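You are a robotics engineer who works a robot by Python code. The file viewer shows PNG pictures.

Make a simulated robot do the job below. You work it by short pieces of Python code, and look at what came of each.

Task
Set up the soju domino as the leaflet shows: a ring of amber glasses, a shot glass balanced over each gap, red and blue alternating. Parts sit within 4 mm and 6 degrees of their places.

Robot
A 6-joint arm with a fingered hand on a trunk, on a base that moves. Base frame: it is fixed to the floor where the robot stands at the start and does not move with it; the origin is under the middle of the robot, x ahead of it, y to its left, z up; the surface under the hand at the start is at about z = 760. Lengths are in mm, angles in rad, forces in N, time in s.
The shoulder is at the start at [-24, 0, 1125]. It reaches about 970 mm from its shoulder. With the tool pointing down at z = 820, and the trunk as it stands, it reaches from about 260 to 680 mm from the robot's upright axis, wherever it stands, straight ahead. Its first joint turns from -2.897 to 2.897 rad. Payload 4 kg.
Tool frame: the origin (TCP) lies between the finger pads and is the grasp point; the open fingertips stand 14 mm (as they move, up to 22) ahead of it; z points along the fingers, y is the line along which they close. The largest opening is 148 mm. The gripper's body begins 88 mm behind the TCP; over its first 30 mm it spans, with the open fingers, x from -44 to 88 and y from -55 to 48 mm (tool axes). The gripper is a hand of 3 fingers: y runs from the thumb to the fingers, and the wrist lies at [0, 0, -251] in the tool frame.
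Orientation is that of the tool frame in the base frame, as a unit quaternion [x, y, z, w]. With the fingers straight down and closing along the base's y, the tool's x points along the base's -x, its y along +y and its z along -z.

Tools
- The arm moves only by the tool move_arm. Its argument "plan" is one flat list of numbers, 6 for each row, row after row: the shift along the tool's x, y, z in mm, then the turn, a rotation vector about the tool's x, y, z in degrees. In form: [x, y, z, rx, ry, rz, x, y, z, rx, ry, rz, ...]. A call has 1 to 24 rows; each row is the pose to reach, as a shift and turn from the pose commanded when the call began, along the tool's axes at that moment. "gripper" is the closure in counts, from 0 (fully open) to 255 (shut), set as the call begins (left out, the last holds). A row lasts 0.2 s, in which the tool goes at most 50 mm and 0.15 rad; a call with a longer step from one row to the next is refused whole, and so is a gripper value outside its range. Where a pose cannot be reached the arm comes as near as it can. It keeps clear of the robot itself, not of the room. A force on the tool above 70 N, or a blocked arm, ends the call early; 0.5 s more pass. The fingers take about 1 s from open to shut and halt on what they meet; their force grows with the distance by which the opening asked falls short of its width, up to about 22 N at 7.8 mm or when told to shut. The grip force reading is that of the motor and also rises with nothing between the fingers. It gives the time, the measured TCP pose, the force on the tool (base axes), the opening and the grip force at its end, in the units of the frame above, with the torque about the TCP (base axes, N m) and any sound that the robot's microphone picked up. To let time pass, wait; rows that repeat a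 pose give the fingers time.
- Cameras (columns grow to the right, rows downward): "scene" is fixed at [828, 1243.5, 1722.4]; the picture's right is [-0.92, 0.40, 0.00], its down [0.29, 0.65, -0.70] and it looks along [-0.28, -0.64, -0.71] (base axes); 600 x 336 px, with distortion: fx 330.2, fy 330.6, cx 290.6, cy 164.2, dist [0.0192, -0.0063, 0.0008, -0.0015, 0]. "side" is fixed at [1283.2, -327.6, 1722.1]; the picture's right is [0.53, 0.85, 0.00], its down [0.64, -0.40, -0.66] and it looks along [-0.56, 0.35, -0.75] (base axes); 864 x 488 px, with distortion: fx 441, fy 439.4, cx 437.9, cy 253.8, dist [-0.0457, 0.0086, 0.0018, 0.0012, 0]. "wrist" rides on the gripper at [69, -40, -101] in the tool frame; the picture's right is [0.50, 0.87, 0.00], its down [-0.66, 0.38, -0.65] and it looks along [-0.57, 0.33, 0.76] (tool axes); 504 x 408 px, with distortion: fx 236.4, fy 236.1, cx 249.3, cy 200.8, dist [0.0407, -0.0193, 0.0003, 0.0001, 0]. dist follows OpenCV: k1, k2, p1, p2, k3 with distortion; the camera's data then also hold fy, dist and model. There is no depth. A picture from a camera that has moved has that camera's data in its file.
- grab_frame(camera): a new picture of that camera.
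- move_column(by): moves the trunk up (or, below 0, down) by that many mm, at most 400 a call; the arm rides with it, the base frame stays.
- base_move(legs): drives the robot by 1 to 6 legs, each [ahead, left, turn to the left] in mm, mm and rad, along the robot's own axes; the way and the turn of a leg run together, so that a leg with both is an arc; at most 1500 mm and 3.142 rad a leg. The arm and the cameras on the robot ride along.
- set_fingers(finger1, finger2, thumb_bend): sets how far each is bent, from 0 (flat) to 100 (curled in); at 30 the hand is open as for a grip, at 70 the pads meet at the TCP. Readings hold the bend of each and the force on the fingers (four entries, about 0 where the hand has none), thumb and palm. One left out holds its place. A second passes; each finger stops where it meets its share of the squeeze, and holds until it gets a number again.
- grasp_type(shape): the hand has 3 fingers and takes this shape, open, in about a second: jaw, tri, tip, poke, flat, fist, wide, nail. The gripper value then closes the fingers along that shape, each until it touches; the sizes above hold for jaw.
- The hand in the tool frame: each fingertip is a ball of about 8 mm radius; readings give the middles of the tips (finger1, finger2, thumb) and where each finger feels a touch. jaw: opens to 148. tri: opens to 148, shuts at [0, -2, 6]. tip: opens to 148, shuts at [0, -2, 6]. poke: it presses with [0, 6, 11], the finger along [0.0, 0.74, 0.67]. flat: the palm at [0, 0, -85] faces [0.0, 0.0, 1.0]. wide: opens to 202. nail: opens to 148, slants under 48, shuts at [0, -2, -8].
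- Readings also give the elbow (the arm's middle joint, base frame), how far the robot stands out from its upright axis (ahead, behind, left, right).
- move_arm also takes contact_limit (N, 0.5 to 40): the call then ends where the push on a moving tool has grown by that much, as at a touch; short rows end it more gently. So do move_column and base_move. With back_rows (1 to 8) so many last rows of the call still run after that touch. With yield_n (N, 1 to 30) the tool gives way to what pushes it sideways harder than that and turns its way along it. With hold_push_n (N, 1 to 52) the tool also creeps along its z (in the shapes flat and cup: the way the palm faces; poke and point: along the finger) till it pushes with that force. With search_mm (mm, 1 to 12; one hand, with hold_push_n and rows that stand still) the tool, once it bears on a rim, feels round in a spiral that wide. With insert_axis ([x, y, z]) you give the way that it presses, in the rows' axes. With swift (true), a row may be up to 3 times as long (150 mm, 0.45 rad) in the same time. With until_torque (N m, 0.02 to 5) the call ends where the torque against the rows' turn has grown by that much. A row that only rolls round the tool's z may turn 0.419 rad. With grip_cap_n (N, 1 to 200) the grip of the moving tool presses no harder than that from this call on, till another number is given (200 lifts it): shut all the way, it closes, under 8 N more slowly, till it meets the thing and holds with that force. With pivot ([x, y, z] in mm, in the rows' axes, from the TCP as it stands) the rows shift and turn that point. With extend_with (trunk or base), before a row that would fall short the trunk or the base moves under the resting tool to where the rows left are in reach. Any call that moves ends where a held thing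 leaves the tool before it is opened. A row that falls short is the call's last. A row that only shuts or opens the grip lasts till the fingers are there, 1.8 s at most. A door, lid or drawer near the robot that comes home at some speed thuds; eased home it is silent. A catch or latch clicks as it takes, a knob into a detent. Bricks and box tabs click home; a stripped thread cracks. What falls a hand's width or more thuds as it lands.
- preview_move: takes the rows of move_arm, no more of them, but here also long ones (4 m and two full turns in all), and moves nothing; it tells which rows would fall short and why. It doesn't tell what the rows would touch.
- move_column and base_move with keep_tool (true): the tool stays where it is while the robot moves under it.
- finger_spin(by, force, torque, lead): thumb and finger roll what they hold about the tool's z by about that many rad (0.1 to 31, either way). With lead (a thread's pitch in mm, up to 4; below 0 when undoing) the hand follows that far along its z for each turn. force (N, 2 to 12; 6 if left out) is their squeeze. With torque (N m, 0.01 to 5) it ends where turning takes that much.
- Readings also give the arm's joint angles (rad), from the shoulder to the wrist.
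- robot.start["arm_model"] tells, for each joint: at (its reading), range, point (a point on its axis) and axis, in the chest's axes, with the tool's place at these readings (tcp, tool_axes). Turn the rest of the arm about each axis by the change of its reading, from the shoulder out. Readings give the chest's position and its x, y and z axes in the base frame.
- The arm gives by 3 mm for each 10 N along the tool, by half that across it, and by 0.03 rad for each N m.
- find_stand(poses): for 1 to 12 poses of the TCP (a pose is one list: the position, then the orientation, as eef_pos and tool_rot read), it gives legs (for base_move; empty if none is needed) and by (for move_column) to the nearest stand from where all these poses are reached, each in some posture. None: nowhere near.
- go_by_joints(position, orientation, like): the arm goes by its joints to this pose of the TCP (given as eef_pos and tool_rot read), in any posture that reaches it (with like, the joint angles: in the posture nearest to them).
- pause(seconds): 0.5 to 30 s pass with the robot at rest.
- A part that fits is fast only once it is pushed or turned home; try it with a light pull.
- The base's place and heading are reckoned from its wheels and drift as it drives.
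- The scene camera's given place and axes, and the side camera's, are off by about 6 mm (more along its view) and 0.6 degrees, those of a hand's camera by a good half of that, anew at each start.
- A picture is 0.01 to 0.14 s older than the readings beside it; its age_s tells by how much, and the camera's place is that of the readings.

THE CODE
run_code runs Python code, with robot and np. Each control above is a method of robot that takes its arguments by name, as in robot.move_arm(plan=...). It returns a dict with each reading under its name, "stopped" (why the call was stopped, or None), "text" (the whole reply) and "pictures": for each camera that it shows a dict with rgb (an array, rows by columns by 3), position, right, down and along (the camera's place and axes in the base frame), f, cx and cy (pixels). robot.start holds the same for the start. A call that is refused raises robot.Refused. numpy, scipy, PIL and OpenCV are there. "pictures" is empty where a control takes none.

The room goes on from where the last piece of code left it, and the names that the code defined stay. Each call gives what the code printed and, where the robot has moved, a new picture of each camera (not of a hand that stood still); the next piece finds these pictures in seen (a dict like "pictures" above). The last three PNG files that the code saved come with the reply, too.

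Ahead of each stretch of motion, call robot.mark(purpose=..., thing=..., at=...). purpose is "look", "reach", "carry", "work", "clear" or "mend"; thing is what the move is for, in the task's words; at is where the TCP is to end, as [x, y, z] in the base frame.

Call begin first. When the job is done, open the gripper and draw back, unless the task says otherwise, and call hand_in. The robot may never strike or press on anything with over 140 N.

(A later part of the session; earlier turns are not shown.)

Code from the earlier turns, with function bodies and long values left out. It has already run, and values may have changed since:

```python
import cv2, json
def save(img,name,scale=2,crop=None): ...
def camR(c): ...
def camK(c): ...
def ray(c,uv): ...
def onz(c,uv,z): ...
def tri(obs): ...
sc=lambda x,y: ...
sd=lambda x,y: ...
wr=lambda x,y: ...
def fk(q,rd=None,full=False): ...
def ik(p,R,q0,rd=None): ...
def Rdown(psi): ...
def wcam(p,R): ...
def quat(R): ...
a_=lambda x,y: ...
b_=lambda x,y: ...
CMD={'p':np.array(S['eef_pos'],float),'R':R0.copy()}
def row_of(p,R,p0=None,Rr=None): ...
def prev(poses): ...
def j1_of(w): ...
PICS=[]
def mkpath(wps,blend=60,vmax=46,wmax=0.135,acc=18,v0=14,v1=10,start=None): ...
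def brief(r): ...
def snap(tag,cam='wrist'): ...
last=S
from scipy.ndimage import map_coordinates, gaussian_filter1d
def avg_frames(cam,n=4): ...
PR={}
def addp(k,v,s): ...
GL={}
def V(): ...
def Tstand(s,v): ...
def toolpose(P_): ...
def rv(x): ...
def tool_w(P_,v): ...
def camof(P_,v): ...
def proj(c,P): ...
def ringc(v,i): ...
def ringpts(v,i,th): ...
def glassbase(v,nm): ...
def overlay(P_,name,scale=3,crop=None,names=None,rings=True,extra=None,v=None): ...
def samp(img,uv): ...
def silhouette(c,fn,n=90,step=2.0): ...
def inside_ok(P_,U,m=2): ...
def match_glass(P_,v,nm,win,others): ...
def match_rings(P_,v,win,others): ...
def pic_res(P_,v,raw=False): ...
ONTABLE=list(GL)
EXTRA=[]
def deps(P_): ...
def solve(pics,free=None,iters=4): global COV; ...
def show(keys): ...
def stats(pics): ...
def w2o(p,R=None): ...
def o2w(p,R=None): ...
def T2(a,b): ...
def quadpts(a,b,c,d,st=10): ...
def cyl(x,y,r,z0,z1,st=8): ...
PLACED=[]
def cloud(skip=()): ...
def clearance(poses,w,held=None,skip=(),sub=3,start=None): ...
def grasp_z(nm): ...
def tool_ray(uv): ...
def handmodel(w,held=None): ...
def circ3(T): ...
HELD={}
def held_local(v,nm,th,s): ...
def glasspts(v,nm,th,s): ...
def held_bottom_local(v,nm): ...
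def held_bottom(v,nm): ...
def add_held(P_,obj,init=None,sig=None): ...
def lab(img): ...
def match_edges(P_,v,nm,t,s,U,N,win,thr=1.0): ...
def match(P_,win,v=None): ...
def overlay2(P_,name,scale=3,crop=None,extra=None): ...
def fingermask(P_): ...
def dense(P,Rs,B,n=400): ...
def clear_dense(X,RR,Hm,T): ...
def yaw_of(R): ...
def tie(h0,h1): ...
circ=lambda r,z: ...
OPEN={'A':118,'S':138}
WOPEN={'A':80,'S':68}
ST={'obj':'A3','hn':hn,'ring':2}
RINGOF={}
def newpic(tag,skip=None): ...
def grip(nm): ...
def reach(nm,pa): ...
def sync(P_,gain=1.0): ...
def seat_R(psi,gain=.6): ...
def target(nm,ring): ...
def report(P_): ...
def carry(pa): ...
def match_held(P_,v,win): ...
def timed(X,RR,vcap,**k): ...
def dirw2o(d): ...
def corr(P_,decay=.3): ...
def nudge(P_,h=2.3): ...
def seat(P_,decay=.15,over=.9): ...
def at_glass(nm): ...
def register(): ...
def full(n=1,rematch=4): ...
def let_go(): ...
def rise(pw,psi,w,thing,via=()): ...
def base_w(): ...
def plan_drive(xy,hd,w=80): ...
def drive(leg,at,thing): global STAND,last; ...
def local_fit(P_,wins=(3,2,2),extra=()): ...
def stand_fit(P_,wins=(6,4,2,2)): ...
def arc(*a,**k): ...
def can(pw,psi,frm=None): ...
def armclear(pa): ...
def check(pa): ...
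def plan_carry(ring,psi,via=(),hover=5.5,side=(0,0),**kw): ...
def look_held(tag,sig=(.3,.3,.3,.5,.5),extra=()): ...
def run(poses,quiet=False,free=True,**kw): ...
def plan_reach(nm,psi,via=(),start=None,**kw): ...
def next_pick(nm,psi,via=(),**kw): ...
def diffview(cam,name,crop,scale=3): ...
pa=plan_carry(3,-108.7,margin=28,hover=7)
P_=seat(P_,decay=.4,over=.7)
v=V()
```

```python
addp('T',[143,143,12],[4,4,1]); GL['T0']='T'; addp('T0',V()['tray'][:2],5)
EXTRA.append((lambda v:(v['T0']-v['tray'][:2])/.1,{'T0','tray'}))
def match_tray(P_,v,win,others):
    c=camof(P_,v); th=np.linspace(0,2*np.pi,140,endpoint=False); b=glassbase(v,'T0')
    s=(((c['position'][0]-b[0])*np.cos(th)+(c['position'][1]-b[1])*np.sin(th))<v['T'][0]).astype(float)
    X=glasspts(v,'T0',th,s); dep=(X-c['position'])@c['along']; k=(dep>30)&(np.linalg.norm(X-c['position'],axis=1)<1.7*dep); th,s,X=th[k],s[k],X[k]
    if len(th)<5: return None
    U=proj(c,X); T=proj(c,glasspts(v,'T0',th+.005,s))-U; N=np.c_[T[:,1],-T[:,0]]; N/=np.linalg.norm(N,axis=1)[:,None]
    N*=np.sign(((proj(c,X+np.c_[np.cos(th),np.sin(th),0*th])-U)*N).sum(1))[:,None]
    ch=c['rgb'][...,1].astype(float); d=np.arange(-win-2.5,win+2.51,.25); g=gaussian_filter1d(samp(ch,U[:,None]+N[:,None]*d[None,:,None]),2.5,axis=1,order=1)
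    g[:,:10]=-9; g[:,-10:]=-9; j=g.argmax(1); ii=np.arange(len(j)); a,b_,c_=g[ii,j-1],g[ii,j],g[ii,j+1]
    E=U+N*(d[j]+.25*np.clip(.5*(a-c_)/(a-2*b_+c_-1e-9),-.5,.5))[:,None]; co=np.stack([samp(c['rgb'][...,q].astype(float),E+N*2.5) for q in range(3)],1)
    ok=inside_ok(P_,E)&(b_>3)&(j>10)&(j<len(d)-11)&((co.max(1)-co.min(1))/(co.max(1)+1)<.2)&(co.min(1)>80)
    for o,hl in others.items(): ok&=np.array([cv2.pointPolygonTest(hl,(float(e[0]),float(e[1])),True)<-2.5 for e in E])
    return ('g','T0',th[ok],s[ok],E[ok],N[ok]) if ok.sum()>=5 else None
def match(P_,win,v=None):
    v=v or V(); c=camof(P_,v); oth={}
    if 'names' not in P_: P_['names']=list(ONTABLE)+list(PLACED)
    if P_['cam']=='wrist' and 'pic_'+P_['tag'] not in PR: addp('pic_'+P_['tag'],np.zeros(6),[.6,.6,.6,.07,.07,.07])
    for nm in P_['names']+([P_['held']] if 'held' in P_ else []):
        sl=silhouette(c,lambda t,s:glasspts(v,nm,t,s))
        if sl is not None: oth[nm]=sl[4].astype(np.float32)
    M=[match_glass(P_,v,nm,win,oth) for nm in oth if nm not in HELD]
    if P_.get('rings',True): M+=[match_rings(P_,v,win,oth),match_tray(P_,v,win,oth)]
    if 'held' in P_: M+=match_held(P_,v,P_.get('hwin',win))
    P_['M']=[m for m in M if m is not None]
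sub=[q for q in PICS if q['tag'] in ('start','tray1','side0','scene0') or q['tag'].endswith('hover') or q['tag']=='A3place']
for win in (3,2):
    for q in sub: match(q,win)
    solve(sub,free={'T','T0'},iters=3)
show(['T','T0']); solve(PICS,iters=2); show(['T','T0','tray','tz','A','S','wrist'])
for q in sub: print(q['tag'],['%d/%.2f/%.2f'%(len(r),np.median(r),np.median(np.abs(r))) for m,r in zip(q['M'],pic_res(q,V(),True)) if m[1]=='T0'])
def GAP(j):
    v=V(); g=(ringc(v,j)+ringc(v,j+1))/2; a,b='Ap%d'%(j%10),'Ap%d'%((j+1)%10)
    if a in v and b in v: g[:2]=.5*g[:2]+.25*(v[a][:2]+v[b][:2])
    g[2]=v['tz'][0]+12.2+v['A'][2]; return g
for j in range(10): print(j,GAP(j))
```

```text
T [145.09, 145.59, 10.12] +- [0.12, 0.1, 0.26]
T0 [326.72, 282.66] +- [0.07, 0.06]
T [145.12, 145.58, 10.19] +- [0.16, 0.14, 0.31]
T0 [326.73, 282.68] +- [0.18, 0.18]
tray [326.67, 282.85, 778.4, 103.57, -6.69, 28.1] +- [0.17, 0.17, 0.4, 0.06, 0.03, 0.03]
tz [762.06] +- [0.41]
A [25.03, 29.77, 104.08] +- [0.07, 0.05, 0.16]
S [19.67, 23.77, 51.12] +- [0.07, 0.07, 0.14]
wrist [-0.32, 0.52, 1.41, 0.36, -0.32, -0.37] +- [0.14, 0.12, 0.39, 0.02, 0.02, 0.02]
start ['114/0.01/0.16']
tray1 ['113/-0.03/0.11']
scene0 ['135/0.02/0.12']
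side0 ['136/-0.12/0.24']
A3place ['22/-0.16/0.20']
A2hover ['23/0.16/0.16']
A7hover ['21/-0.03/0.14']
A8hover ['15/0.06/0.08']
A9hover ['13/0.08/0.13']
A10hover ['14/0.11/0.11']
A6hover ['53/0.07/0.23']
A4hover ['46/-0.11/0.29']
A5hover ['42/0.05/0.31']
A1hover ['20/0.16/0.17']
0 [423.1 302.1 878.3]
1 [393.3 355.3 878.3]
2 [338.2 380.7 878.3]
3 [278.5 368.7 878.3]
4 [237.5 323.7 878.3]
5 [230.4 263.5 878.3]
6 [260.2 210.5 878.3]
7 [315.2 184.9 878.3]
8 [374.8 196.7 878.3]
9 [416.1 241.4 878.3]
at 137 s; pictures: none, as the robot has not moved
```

```python
OPEN['S'],WOPEN['S']=118,80
P_=next_pick('B1',-60,via=[(385,640)],margin=35,zmin=965)
OPEN['S'],WOPEN['S']=138,68
overlay2(P_,'o2.png',3); print(last['text'])
```

```text
arc top 965 blend 130 rows 17; end clearances 8.0 15.3
arm clearance 79, elbow min 1.57, j7 -0.01..0.17
t=137.8 pos=[315.3 383.5 858.2] F=[-0.4 -0.2 -0.5] w=79.6 gf=0.0 stop=None err [ 1.   0.4 -0.1] rot [0.21, -0.26, 0.03]
t=141.6 pos=[412.9 764.1 801.2] F=[0.4 0.5 0.1] w=79.3 gf=0.1 stop=None err [-1.   1.4  0. ] rot [0.04, -0.16, 0.12]
glass - tool [-0.9 -0.3] z off -0.3
t=143.5 pos=[412.8 764.  801. ] F=[-0.4  0.3 -0.2] w=40.6 gf=10.1 stop=None err [-0.9  0.9 -0.2] rot [0.04, -0.13, 0.1]
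fingers [7.2, 7.0, 0.0, 0.0, 7.0, 0.0] [[19.4, 10.7, 4.6], [-18.0, 10.4, 5.0], [1.3, -22.7, 5.5]]
B1grip R1:23/0.17 Bh_B1grip:74/0.11
Bh_B1grip [-0.46, -0.83, -12.5, 0.38, 0.38] +- [0.39, 0.25, 0.31, 0.57, 0.76]
pic_B1grip [0.33, -0.09, -0.1, -0.02, 0.0, 0.02] +- [0.32, 0.51, 0.32, 0.06, 0.07, 0.06]
foot in tool [-0.2 -1.1 38.6] moved [ 0.3 -0.5]
t: 143.5
eef_pos: [412.8, 764.0, 801.0]
tool_rot: [0.499, 0.867, 0.001, 0.001]
force: [-0.4, 0.3, -0.2]
mean force: [-0.07, -0.01, 0.12]
wrist_torque: [0.0, -0.01, -0.03]
gripper_width: 40.6
grasp_force: 10.1
shape: jaw
bend: [60.0, 60.0, 59.0]
finger forces: [7.2, 7.0, 0.0, 0.0, 7.0, 0.0]
fingertips: [[23.3, 13.9, 6.1], [-23.4, 12.9, 6.4], [-0.5, -28.7, 5.5]]
touch: [[19.4, 10.7, 4.6], [-18.0, 10.4, 5.0], [1.3, -22.7, 5.5]]
joint angles: [-0.396, 0.831, 0.0, 1.571, -0.089, 0.618, 0.113]
elbow: [225.3, 625.3, 1311.9]
joints allow a turn about the tool's z of: [2.793, -3.142]
trunk travel left (down, up): [-275.0, 42.0]
robot x, y, heading: [-30.0, 464.4, 0.166]
stands out: [549.0, 278.0, 335.0, 260.0]
chest position: [-84.6, 455.5, 1129.3]
chest axes: [[0.9767, 0.1691, -0.1323], [-0.1706, 0.9853, 0.0], [0.1304, 0.0226, 0.9912]]
at 143 s; pictures: scene, wrist, side, o2.png
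```

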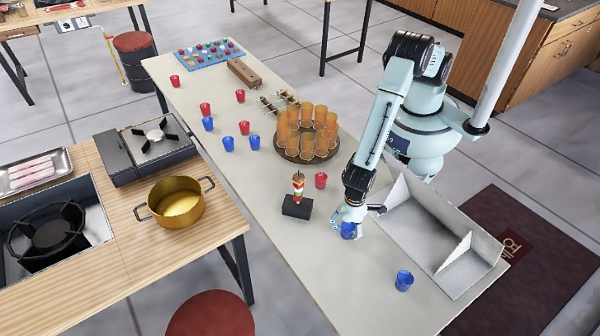

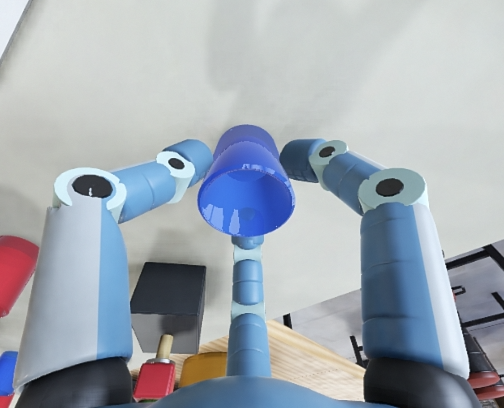

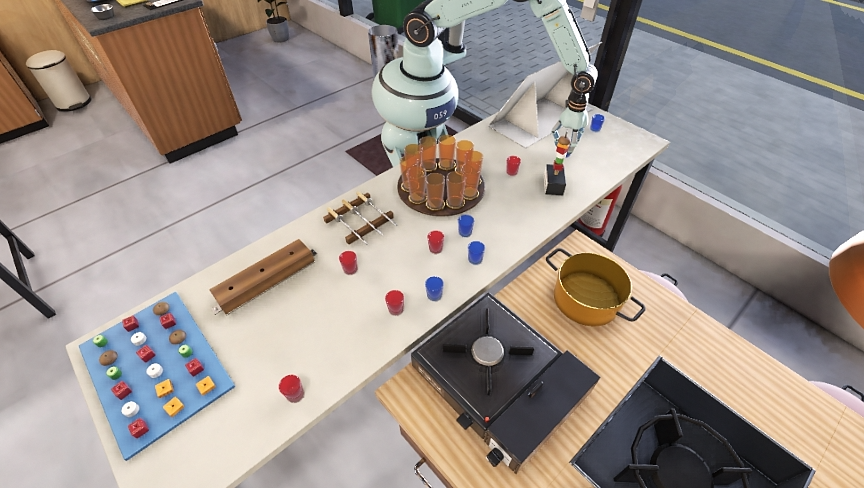

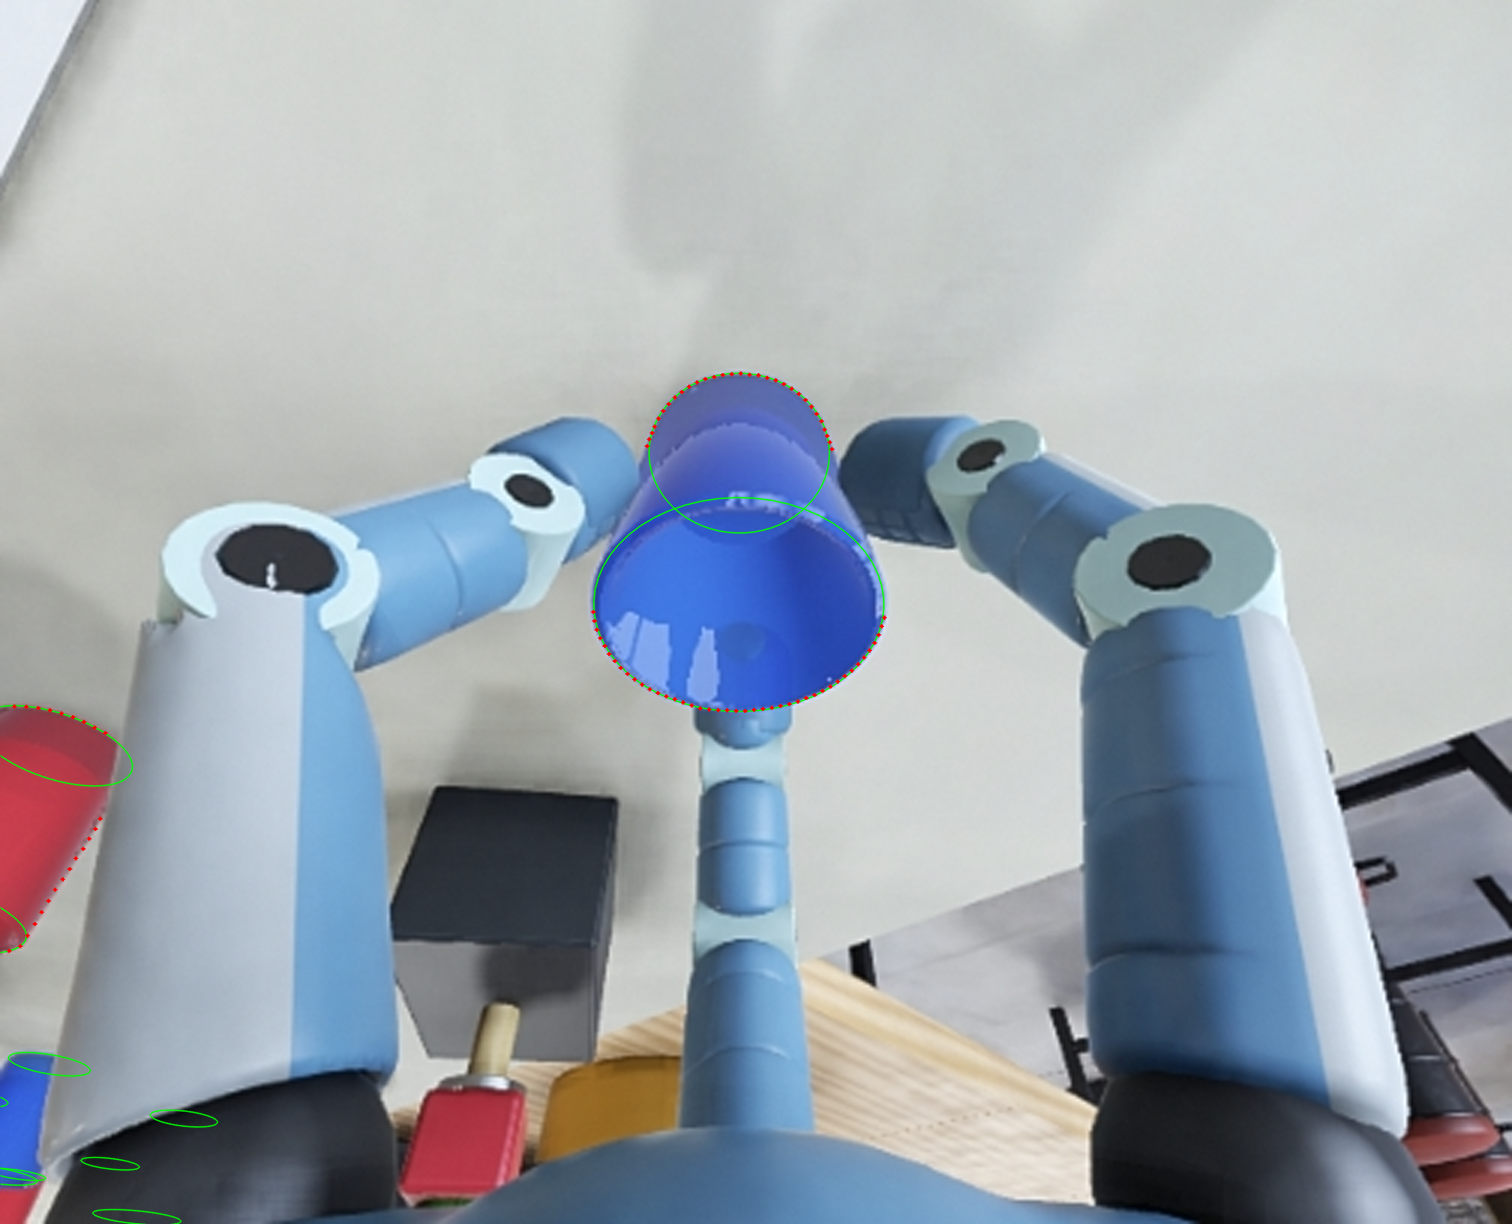

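```python
pa=plan_carry(4,-54.7,via=[(385,640)],margin=30,zmin=965,hover=7); print(np.array([o2w(p) for p,R in pa])); P_=carry(pa); full(1); report(P_); overlay2(P_,'o1.png',3); save(P_['c']['rgb'],'o2.png',5,(130,30,370,270))
```

```text
arc top 965 blend 130 rows 17; end clearances 60.0 6.4
arm clearance 89, elbow min 1.58, j7 -1.22..0.11
[[406.6 763.3 821. ]
 [406.5 762.8 856.5]
 [405.6 757.6 901.7]
 [402.8 741.3 943.9]
 [396.1 703.4 965. ]
 [385.  659.1 965. ]
 [369.8 616.1 965. ]
 [352.8 573.7 965. ]
 [334.5 531.9 965. ]
 [315.3 490.5 965. ]
 [296.1 449.1 965. ]
 [277.1 408.3 964.2]
 [260.9 373.6 961.1]
 [248.3 346.5 955.1]
 [239.9 328.5 944.5]
 [238.1 324.5 930.9]
 [238.1 324.5 924. ]]
t=147.4 pos=[244.6 324.5 923.1] F=[-0.2  0.  -0.3] w=40.9 gf=10.2 stop=None err [-0.7  0.3 -0.9] rot [0.21, 0.37, 0.0]
fingers [9.4, 8.9, 0.0, 0.1, 8.7, 0.1]
B1hover R1:35/0.15 R3:22/0.16 B5:10/0.19 Ap1:22/0.12 Ap0:9/0.17 Ap9:15/0.23 Ap8:22/0.20 rings:12/0.20 T0:50/0.32 Bh_B1hover:73/0.22
Bh_B1hover [-0.56, -0.56, -13.08, 0.46, 0.39] +- [0.19, 0.16, 0.2, 0.36, 0.38]
pic_B1hover [0.52, -0.08, 0.89, -0.0, -0.05, -0.02] +- [0.19, 0.23, 0.24, 0.05, 0.06, 0.04]
foot - place [-0.13, 0.54, 7.9] tilt [0.59, -0.19] tool-cmd [0.  0.3 0.5]
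B1hover R1:35/0.15 R3:22/0.16 B5:10/0.19 Ap1:22/0.11 Ap0:10/0.15 Ap9:15/0.22 Ap8:22/0.20 rings:11/0.21 T0:49/0.26 Bh_B1hover:73/0.15
Bh_B1hover [-0.44, -0.54, -13.14, 0.5, 0.26] +- [0.32, 0.22, 0.45, 0.47, 0.6]
pic_B1hover [0.45, -0.04, 0.85, 0.0, -0.05, -0.02] +- [0.25, 0.28, 0.26, 0.05, 0.06, 0.04]
foot - place [-0.19, 0.57, 7.93] tilt [0.54, -0.07] tool-cmd [-0.1  0.3  0.5]
at 147 s; pictures: scene, wrist, side, o1.png, o2.png
```

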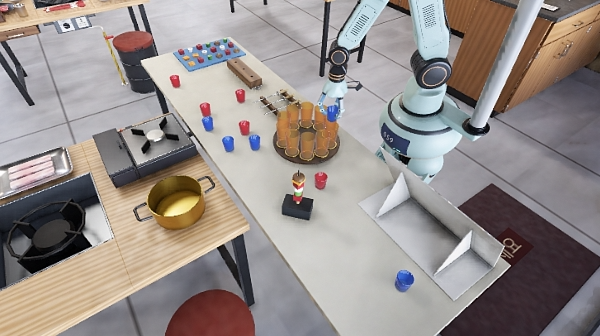

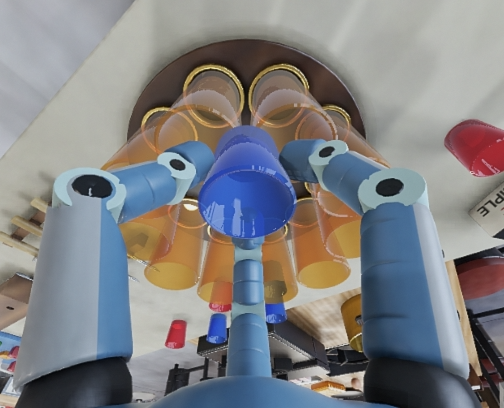

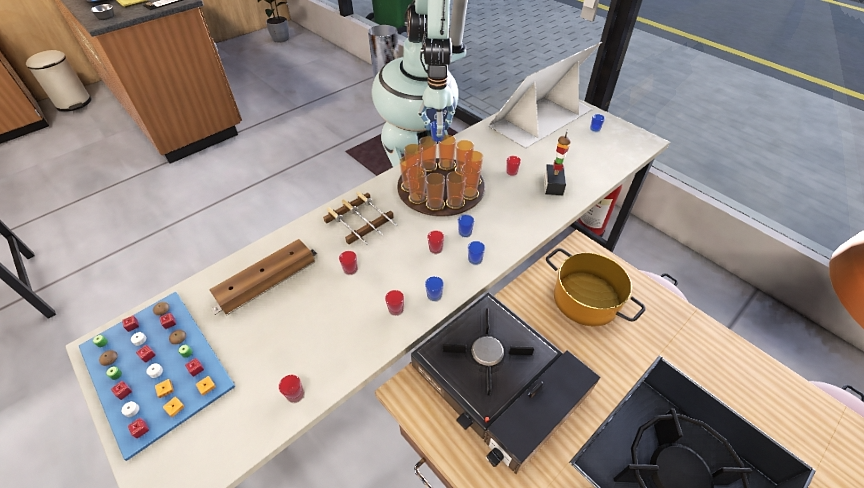

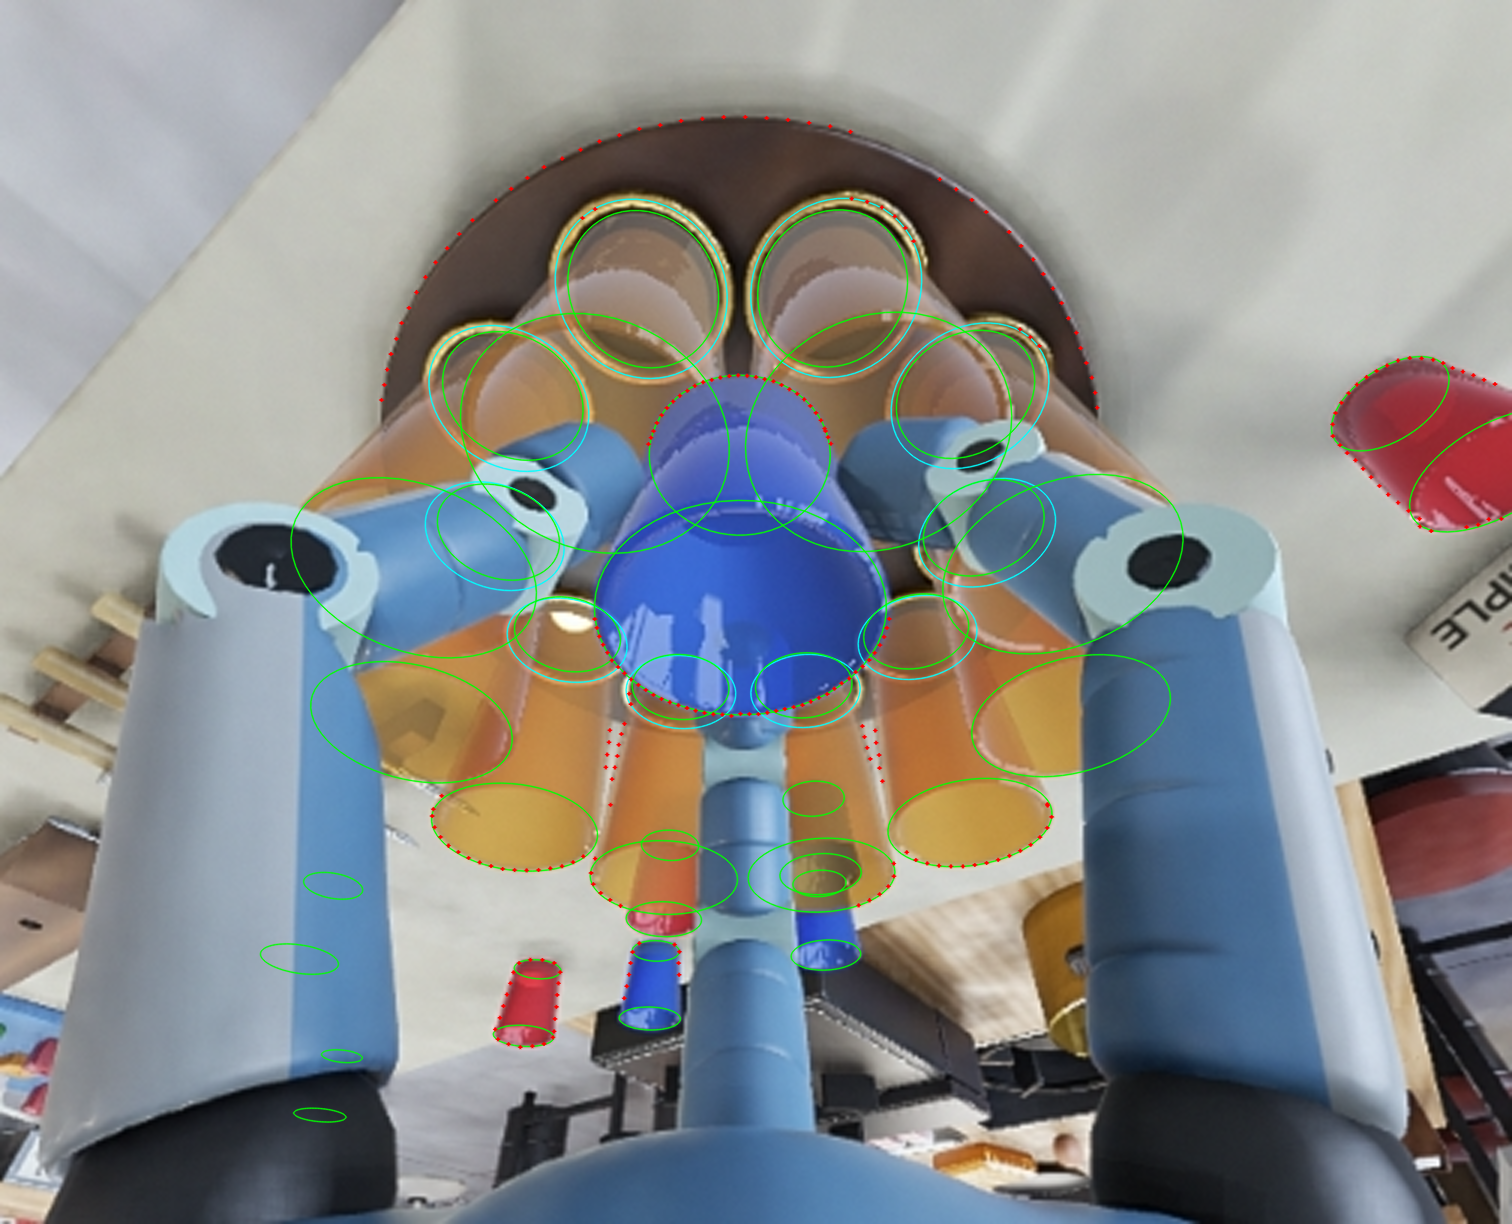

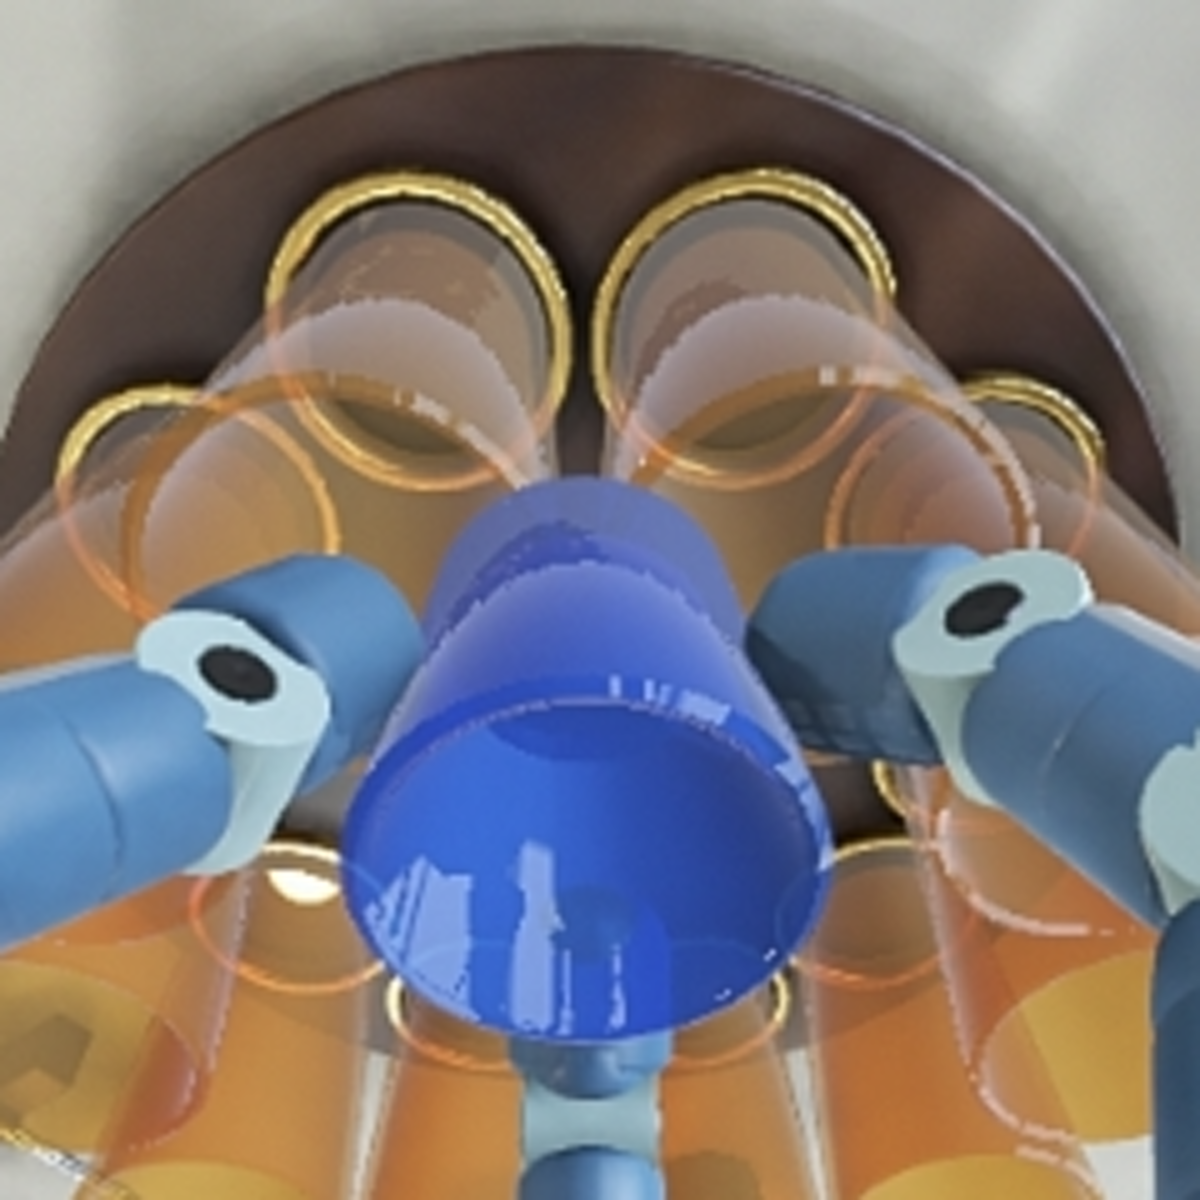

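```python
def seat_shot(P_,decay=.3,over=.9):
    d=corr(P_,decay); p0=CMD['p'].copy(); R=CMD['R']; tot=ST['off'][2]+over; zs=[]; z=0
    while z<tot-.3:
        left=tot-z; z=min(tot,z+(2.8 if left>6 else 1.8 if left>3.2 else 1.0)); zs.append(z)
    zs[-1]=tot
    r=run([(p0+[d[0],d[1],-z],R) for z in zs],contact_limit=2.0,free=False); ST['n']=ST.get('n',0)+1
    return look_held(ST['obj']+'down%d'%ST['n'],sig=(.4,.4,.8,1,1))
P_=seat_shot(P_); overlay2(P_,'o1.png',4,(100,20,400,300)); print(last['stopped'],last['finger forces'],last['wrist_torque'])
```

```text
t=148.9 pos=[243.6 323.8 916.1] F=[-0.9 -0.5  0.3] w=40.8 gf=10.2 stop=stopped in row 5: the force on the tool err [-1.7 -0.   0. ] rot [0.13, 0.21, 0.0]
B1down13 R1:32/0.13 R3:22/0.20 B5:7/0.22 Ap1:23/0.22 Ap0:12/0.23 Ap9:14/0.10 Ap8:23/0.12 rings:13/0.18 T0:51/0.33 Bh_B1down13:74/0.13
Bh_B1down13 [-0.24, -0.44, -13.58, 0.62, 0.45] +- [0.25, 0.18, 0.26, 0.46, 0.53]
pic_B1down13 [0.82, -0.47, 0.08, -0.0, -0.02, -0.02] +- [0.18, 0.22, 0.23, 0.05, 0.06, 0.04]
foot - place [-0.61, -0.24, 0.58] tilt [0.69, -0.13] tool-cmd [-0.5 -0.3  0.3]
stopped in row 5: the force on the tool changed by as much as was asked; the commanded pose now lies on the row's line, as far along as the tool got [10.1, 8.7, 0.1, 0.0, 8.2, 0.1] [0.02, 0.0, 0.0]
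at 149 s; pictures: scene, wrist, side, o1.png
```

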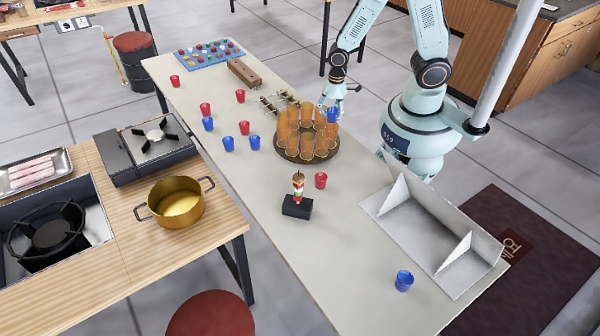

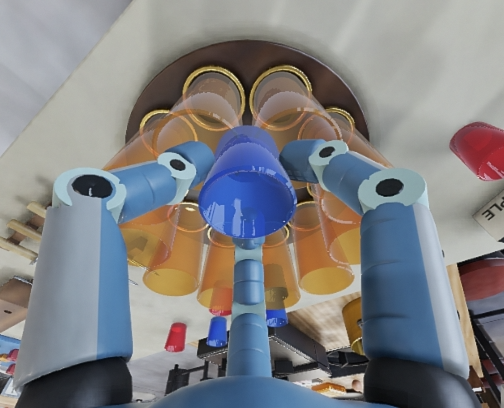

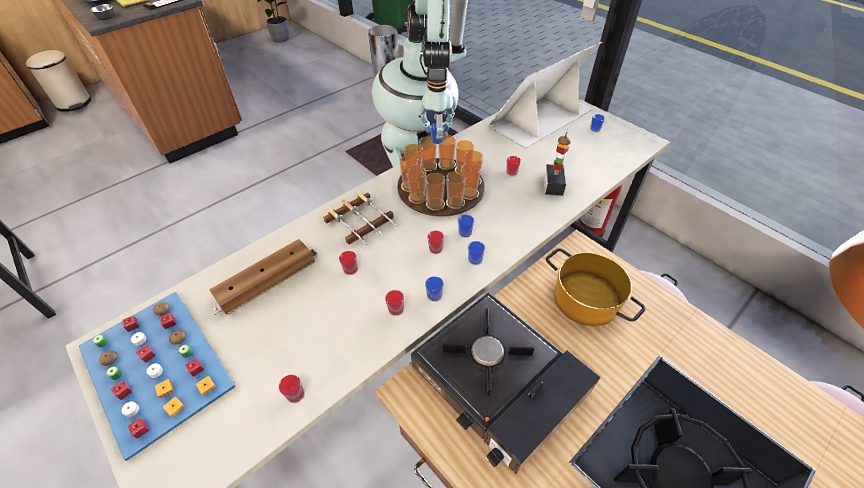

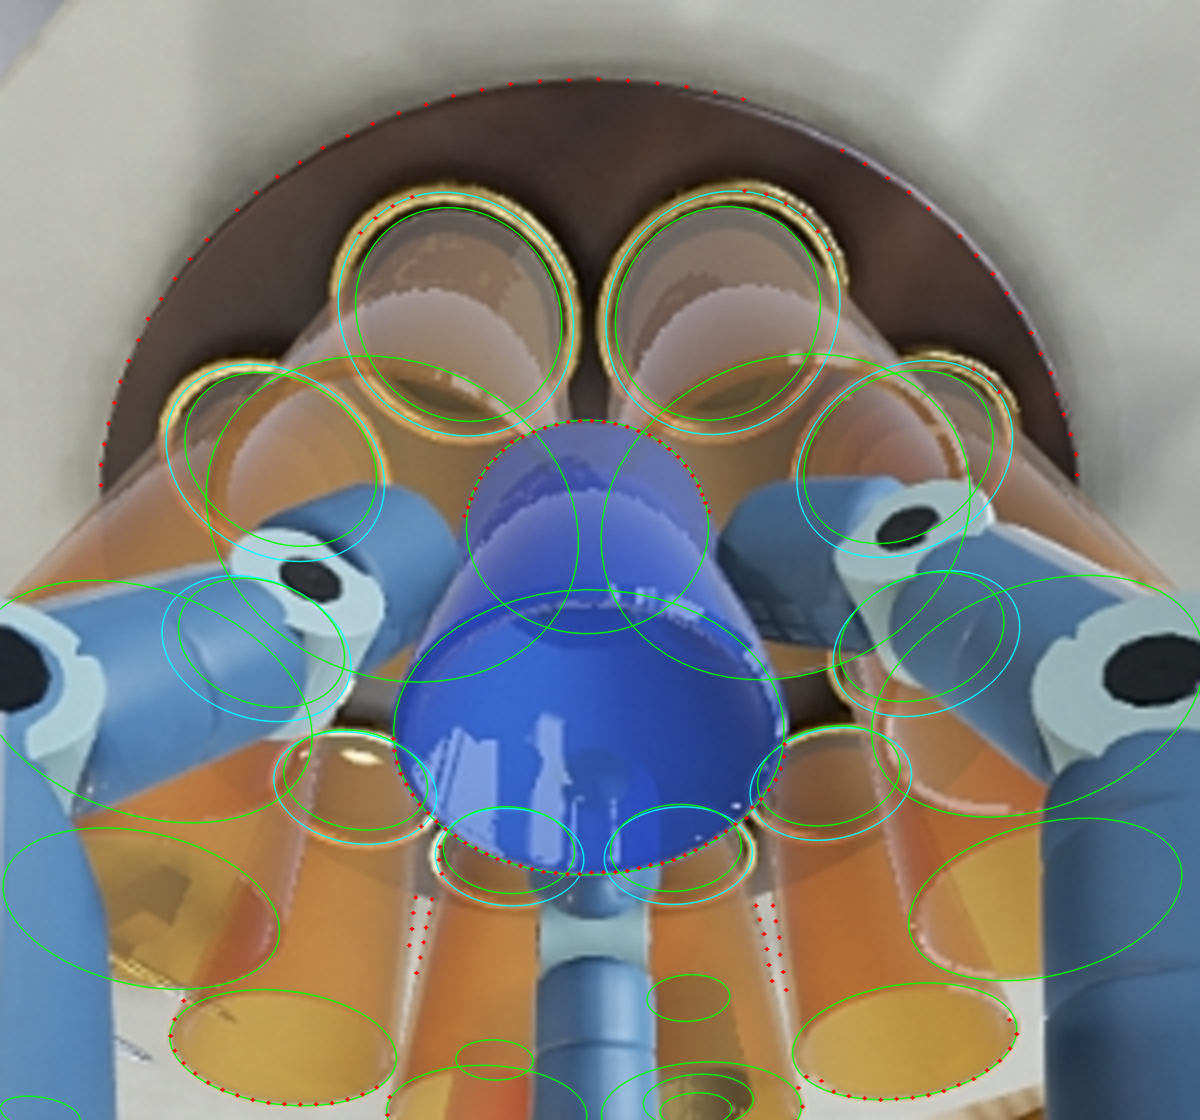

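```python
def fit_placed(P_,nm):
    """refit a just released shot from the hand camera"""
    P_['names']=[n for n in P_['names'] if n!=nm]; 
    hn=add_held(P_,nm,PR[ST['hn']][0],sig=[4,4,3,3,3]); PR[hn][1][:]=PR[ST['hn']][0]; fingermask(P_); local_fit(P_,wins=(4,2,2)); v=V()
    b=held_bottom(v,hn); p,R=tool_w(P_,v); axis=R@rv([*v[hn][3:],0])[:,2]; th=np.array([0,np.pi]); mid=glasspts(v,hn,th,th*0+.5).mean(0)
    print('released',nm,'foot - place',np.round(b-GAP(RINGOF[nm]),2).tolist(),'middle',np.round((mid-GAP(RINGOF[nm]))[:2],2).tolist(),'tilt',np.round(np.degrees(-axis[:2]),2).tolist()); stats([P_])
    PR[nm][0][:]=PR[nm][1][:]=np.r_[mid[:2],GAP(RINGOF[nm])[2]]; return np.linalg.norm((mid-GAP(RINGOF[nm]))[:2]),np.degrees(np.linalg.norm(axis[:2]))
def let_go_shot():
    let_go(); nm=PLACED[-1]; P_=newpic(nm+'free'); d,t=fit_placed(P_,nm); overlay2(P_,'o3.png',3,(100,20,400,300))
    if d>2.6 or t>3.5: raise RuntimeError('look at the shot')
def next_pick(nm,psi,via=(),**kw):
    PLACED.append('tmp'); GL['tmp']=GL[ST['obj']]; addp('tmp',held_bottom(V(),ST['hn']),1)
    try: pa=plan_reach(nm,psi,via,**kw)
    finally: PLACED.remove('tmp')
    let_go_shot(); reach(nm,pa); return at_glass(nm)
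P_=next_pick('B2',-5,via=[(390,640),(385,880)],margin=32,zmin=985); overlay2(P_,'o2.png',2)
```

```text
arc top 997 blend 130 rows 24; end clearances 8.3 9.3
arm clearance 43, elbow min 1.02, j7 -1.21..-0.52
t=150.1 pos=[243.6 323.8 915.9] F=[-0.5 -0.2 -0.8] w=68.2 gf=0.0 stop=None err [-1.7 -0.  -0.2] rot [0.13, 0.21, 0.0]
released Bp4 foot - place [-0.74, -0.15, 1.34] middle [-1.01, 0.07] tilt [-0.58, 0.49]
Bp4free R1:32/0.16 R3:22/0.20 B5:7/0.25 Ap2:6/0.08 Ap1:24/0.22 Ap0:12/0.23 Ap9:13/0.13 Ap8:23/0.10 Ap7:8/0.18 rings:13/0.20 T0:46/0.37 Bh_Bp4free:112/0.15
t=155.2 pos=[353.1 982.2 800.9] F=[0.2 0.3 0.2] w=68.3 gf=0.1 stop=None err [ 1.1  1.4 -0.2] rot [-0.22, 0.12, -0.08]
glass - tool [ 0.6 -1.7] z off -0.3
t=156.9 pos=[353.  982.  801.2] F=[-0.2  0.4  0.5] w=41.0 gf=10.3 stop=None err [0.7 0.9 0.1] rot [-0.19, 0.11, -0.07]
fingers [7.3, 7.3, 0.0, 0.0, 7.2, 0.0] [[18.4, 10.6, 4.7], [-20.1, 11.8, 4.6], [-1.0, -22.7, 5.9]]
B2grip Bh_B2grip:72/0.11
Bh_B2grip [-1.16, -0.57, -13.06, -0.65, -0.59] +- [0.4, 0.24, 0.33, 0.56, 0.76]
pic_B2grip [-0.0, -0.0, -0.61, 0.0, 0.0, 0.0] +- [0.6, 0.6, 0.41, 0.07, 0.07, 0.07]
foot in tool [-1.5 -0.2 38.1] moved [0.7 1. ]
at 157 s; pictures: scene, wrist, side, o3.png, o2.png
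```

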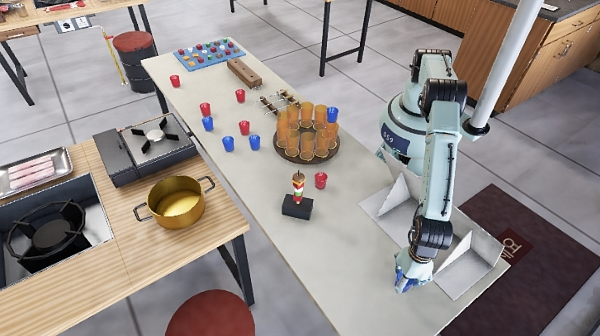

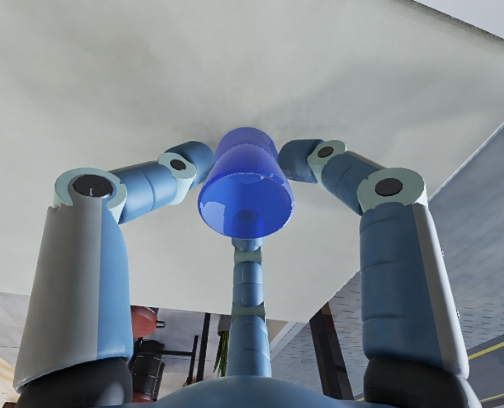

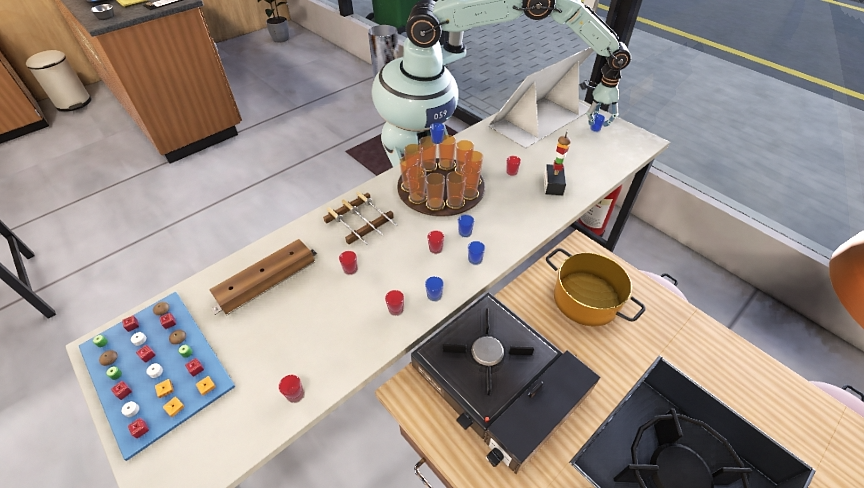

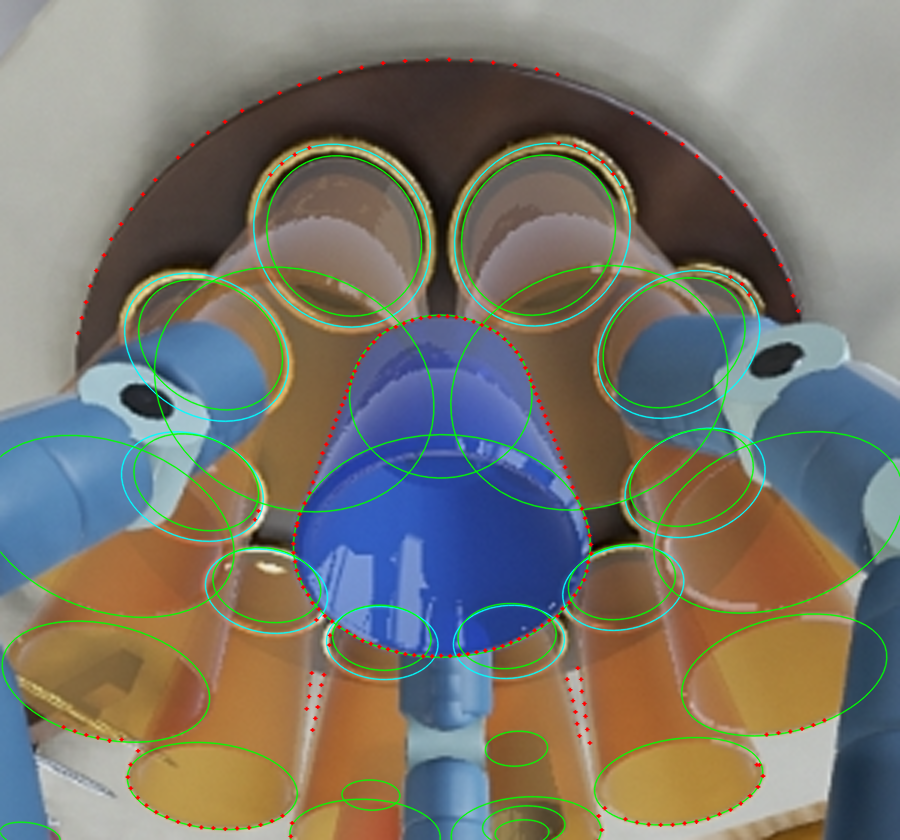

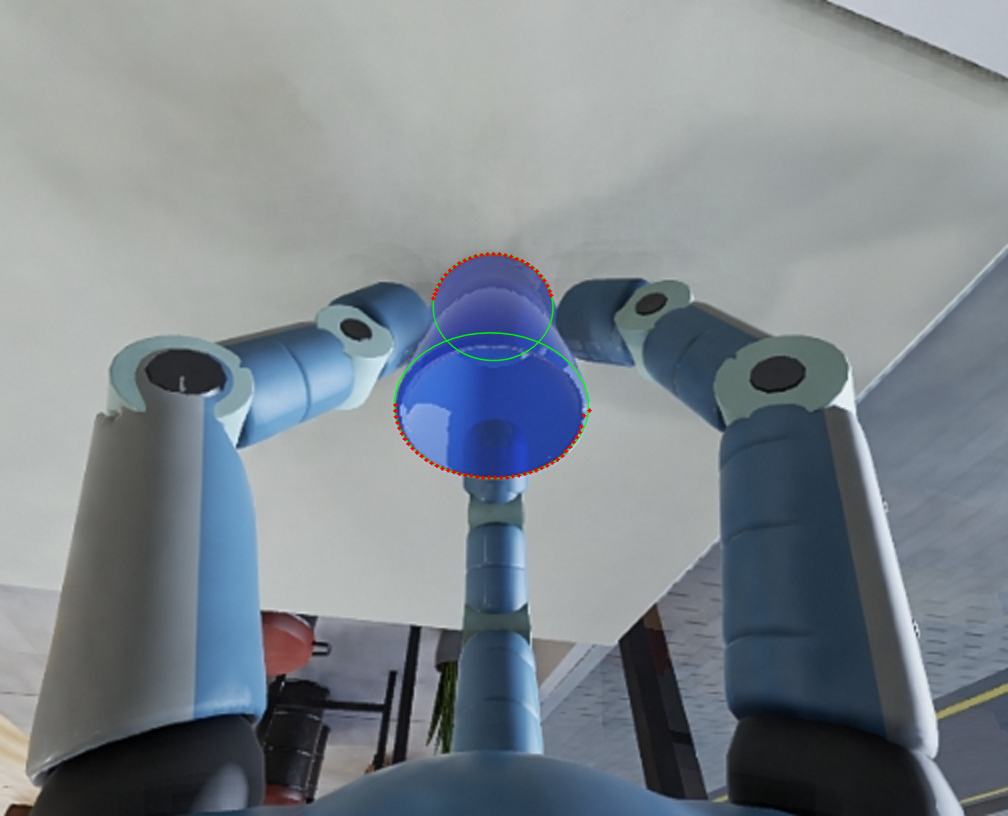

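```python
def place_shot(j,psi,**kw):
    global P_
    kw.setdefault('hover',8); kw.setdefault('margin',28)
    pa=plan_carry(j,psi,**kw); P_=carry(pa); full(1); report(P_); overlay2(P_,'o1.png',2)
    if np.linalg.norm(ST['off'][:2])>4.5 or not 2.5<ST['off'][2]<14: raise RuntimeError('look first')
    P_=seat_shot(P_,over=.6); overlay2(P_,'o1.png',3); print(last['stopped'],last['finger forces'])
place_shot(2,-6.7,via=[(385,880),(392,640)],margin=32,zmin=985)
```

```text
arc top 985 blend 90 rows 21; end clearances 26.6 6.5
arm clearance 56, elbow min 1.03, j7 -1.72..-0.52
t=161.5 pos=[343.6 380.3 924.5] F=[-0.2  0.1 -1.9] w=40.4 gf=10.0 stop=None err [-0.6 -0.6  0.1] rot [0.15, 0.07, 0.12]
fingers [7.9, 8.8, 0.0, 0.0, 8.2, 0.0]
B2hover R2:5/0.06 B4:6/0.11 Ap1:14/0.11 Ap0:22/0.28 Ap9:21/0.57 Ap3:17/0.41 rings:13/0.08 T0:7/1.18 Bh_B2hover:71/0.20
Bh_B2hover [-1.38, -0.43, -13.45, -0.85, -0.8] +- [0.19, 0.16, 0.19, 0.36, 0.38]
pic_B2hover [-0.55, 0.33, -0.08, 0.02, 0.01, 0.0] +- [0.22, 0.17, 0.23, 0.06, 0.06, 0.05]
foot - place [-1.21, 0.54, 8.48] tilt [-0.32, -0.54] tool-cmd [-1.3  0.4  0.1]
B2hover R2:5/0.06 B4:6/0.12 Ap1:13/0.06 Ap0:22/0.14 Ap9:20/0.51 Ap3:16/0.15 rings:12/0.18 T0:7/0.92 Bh_B2hover:69/0.16
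Bh_B2hover [-1.16, -0.44, -13.48, -0.91, -1.0] +- [0.32, 0.22, 0.45, 0.47, 0.59]
pic_B2hover [-0.51, 0.46, 0.09, 0.02, 0.01, -0.02] +- [0.32, 0.27, 0.31, 0.06, 0.07, 0.05]
foot - place [-1.33, 0.51, 8.82] tilt [-0.52, -0.59] tool-cmd [-1.3  0.5  0.3]
t=163.3 pos=[345.7 380.3 916.5] F=[-0.3 -0.5  0.8] w=40.8 gf=10.4 stop=stopped in row 5: the force on the tool err [ 0.7 -0.1  0. ] rot [0.12, 0.06, 0.11]
B2down14 B4:7/0.09 Ap1:17/0.14 Ap0:25/0.21 Ap9:25/0.58 Ap3:14/0.19 rings:12/0.16 T0:6/0.65 Bh_B2down14:67/0.11
Bh_B2down14 [-1.15, -0.42, -13.67, -0.96, -1.28] +- [0.26, 0.18, 0.26, 0.48, 0.53]
pic_B2down14 [-0.45, -0.41, 0.75, -0.03, -0.0, -0.01] +- [0.19, 0.16, 0.22, 0.06, 0.06, 0.05]
foot - place [1.09, -0.72, 1.31] tilt [-0.88, -0.6] tool-cmd [ 0.  -0.4  0.5]
stopped in row 5: the force on the tool changed by as much as was asked; the commanded pose now lies on the row's line, as far along as the tool got [7.7, 9.2, 0.1, 0.0, 8.3, 0.0]
at 163 s; pictures: scene, wrist, side, o1.png
```

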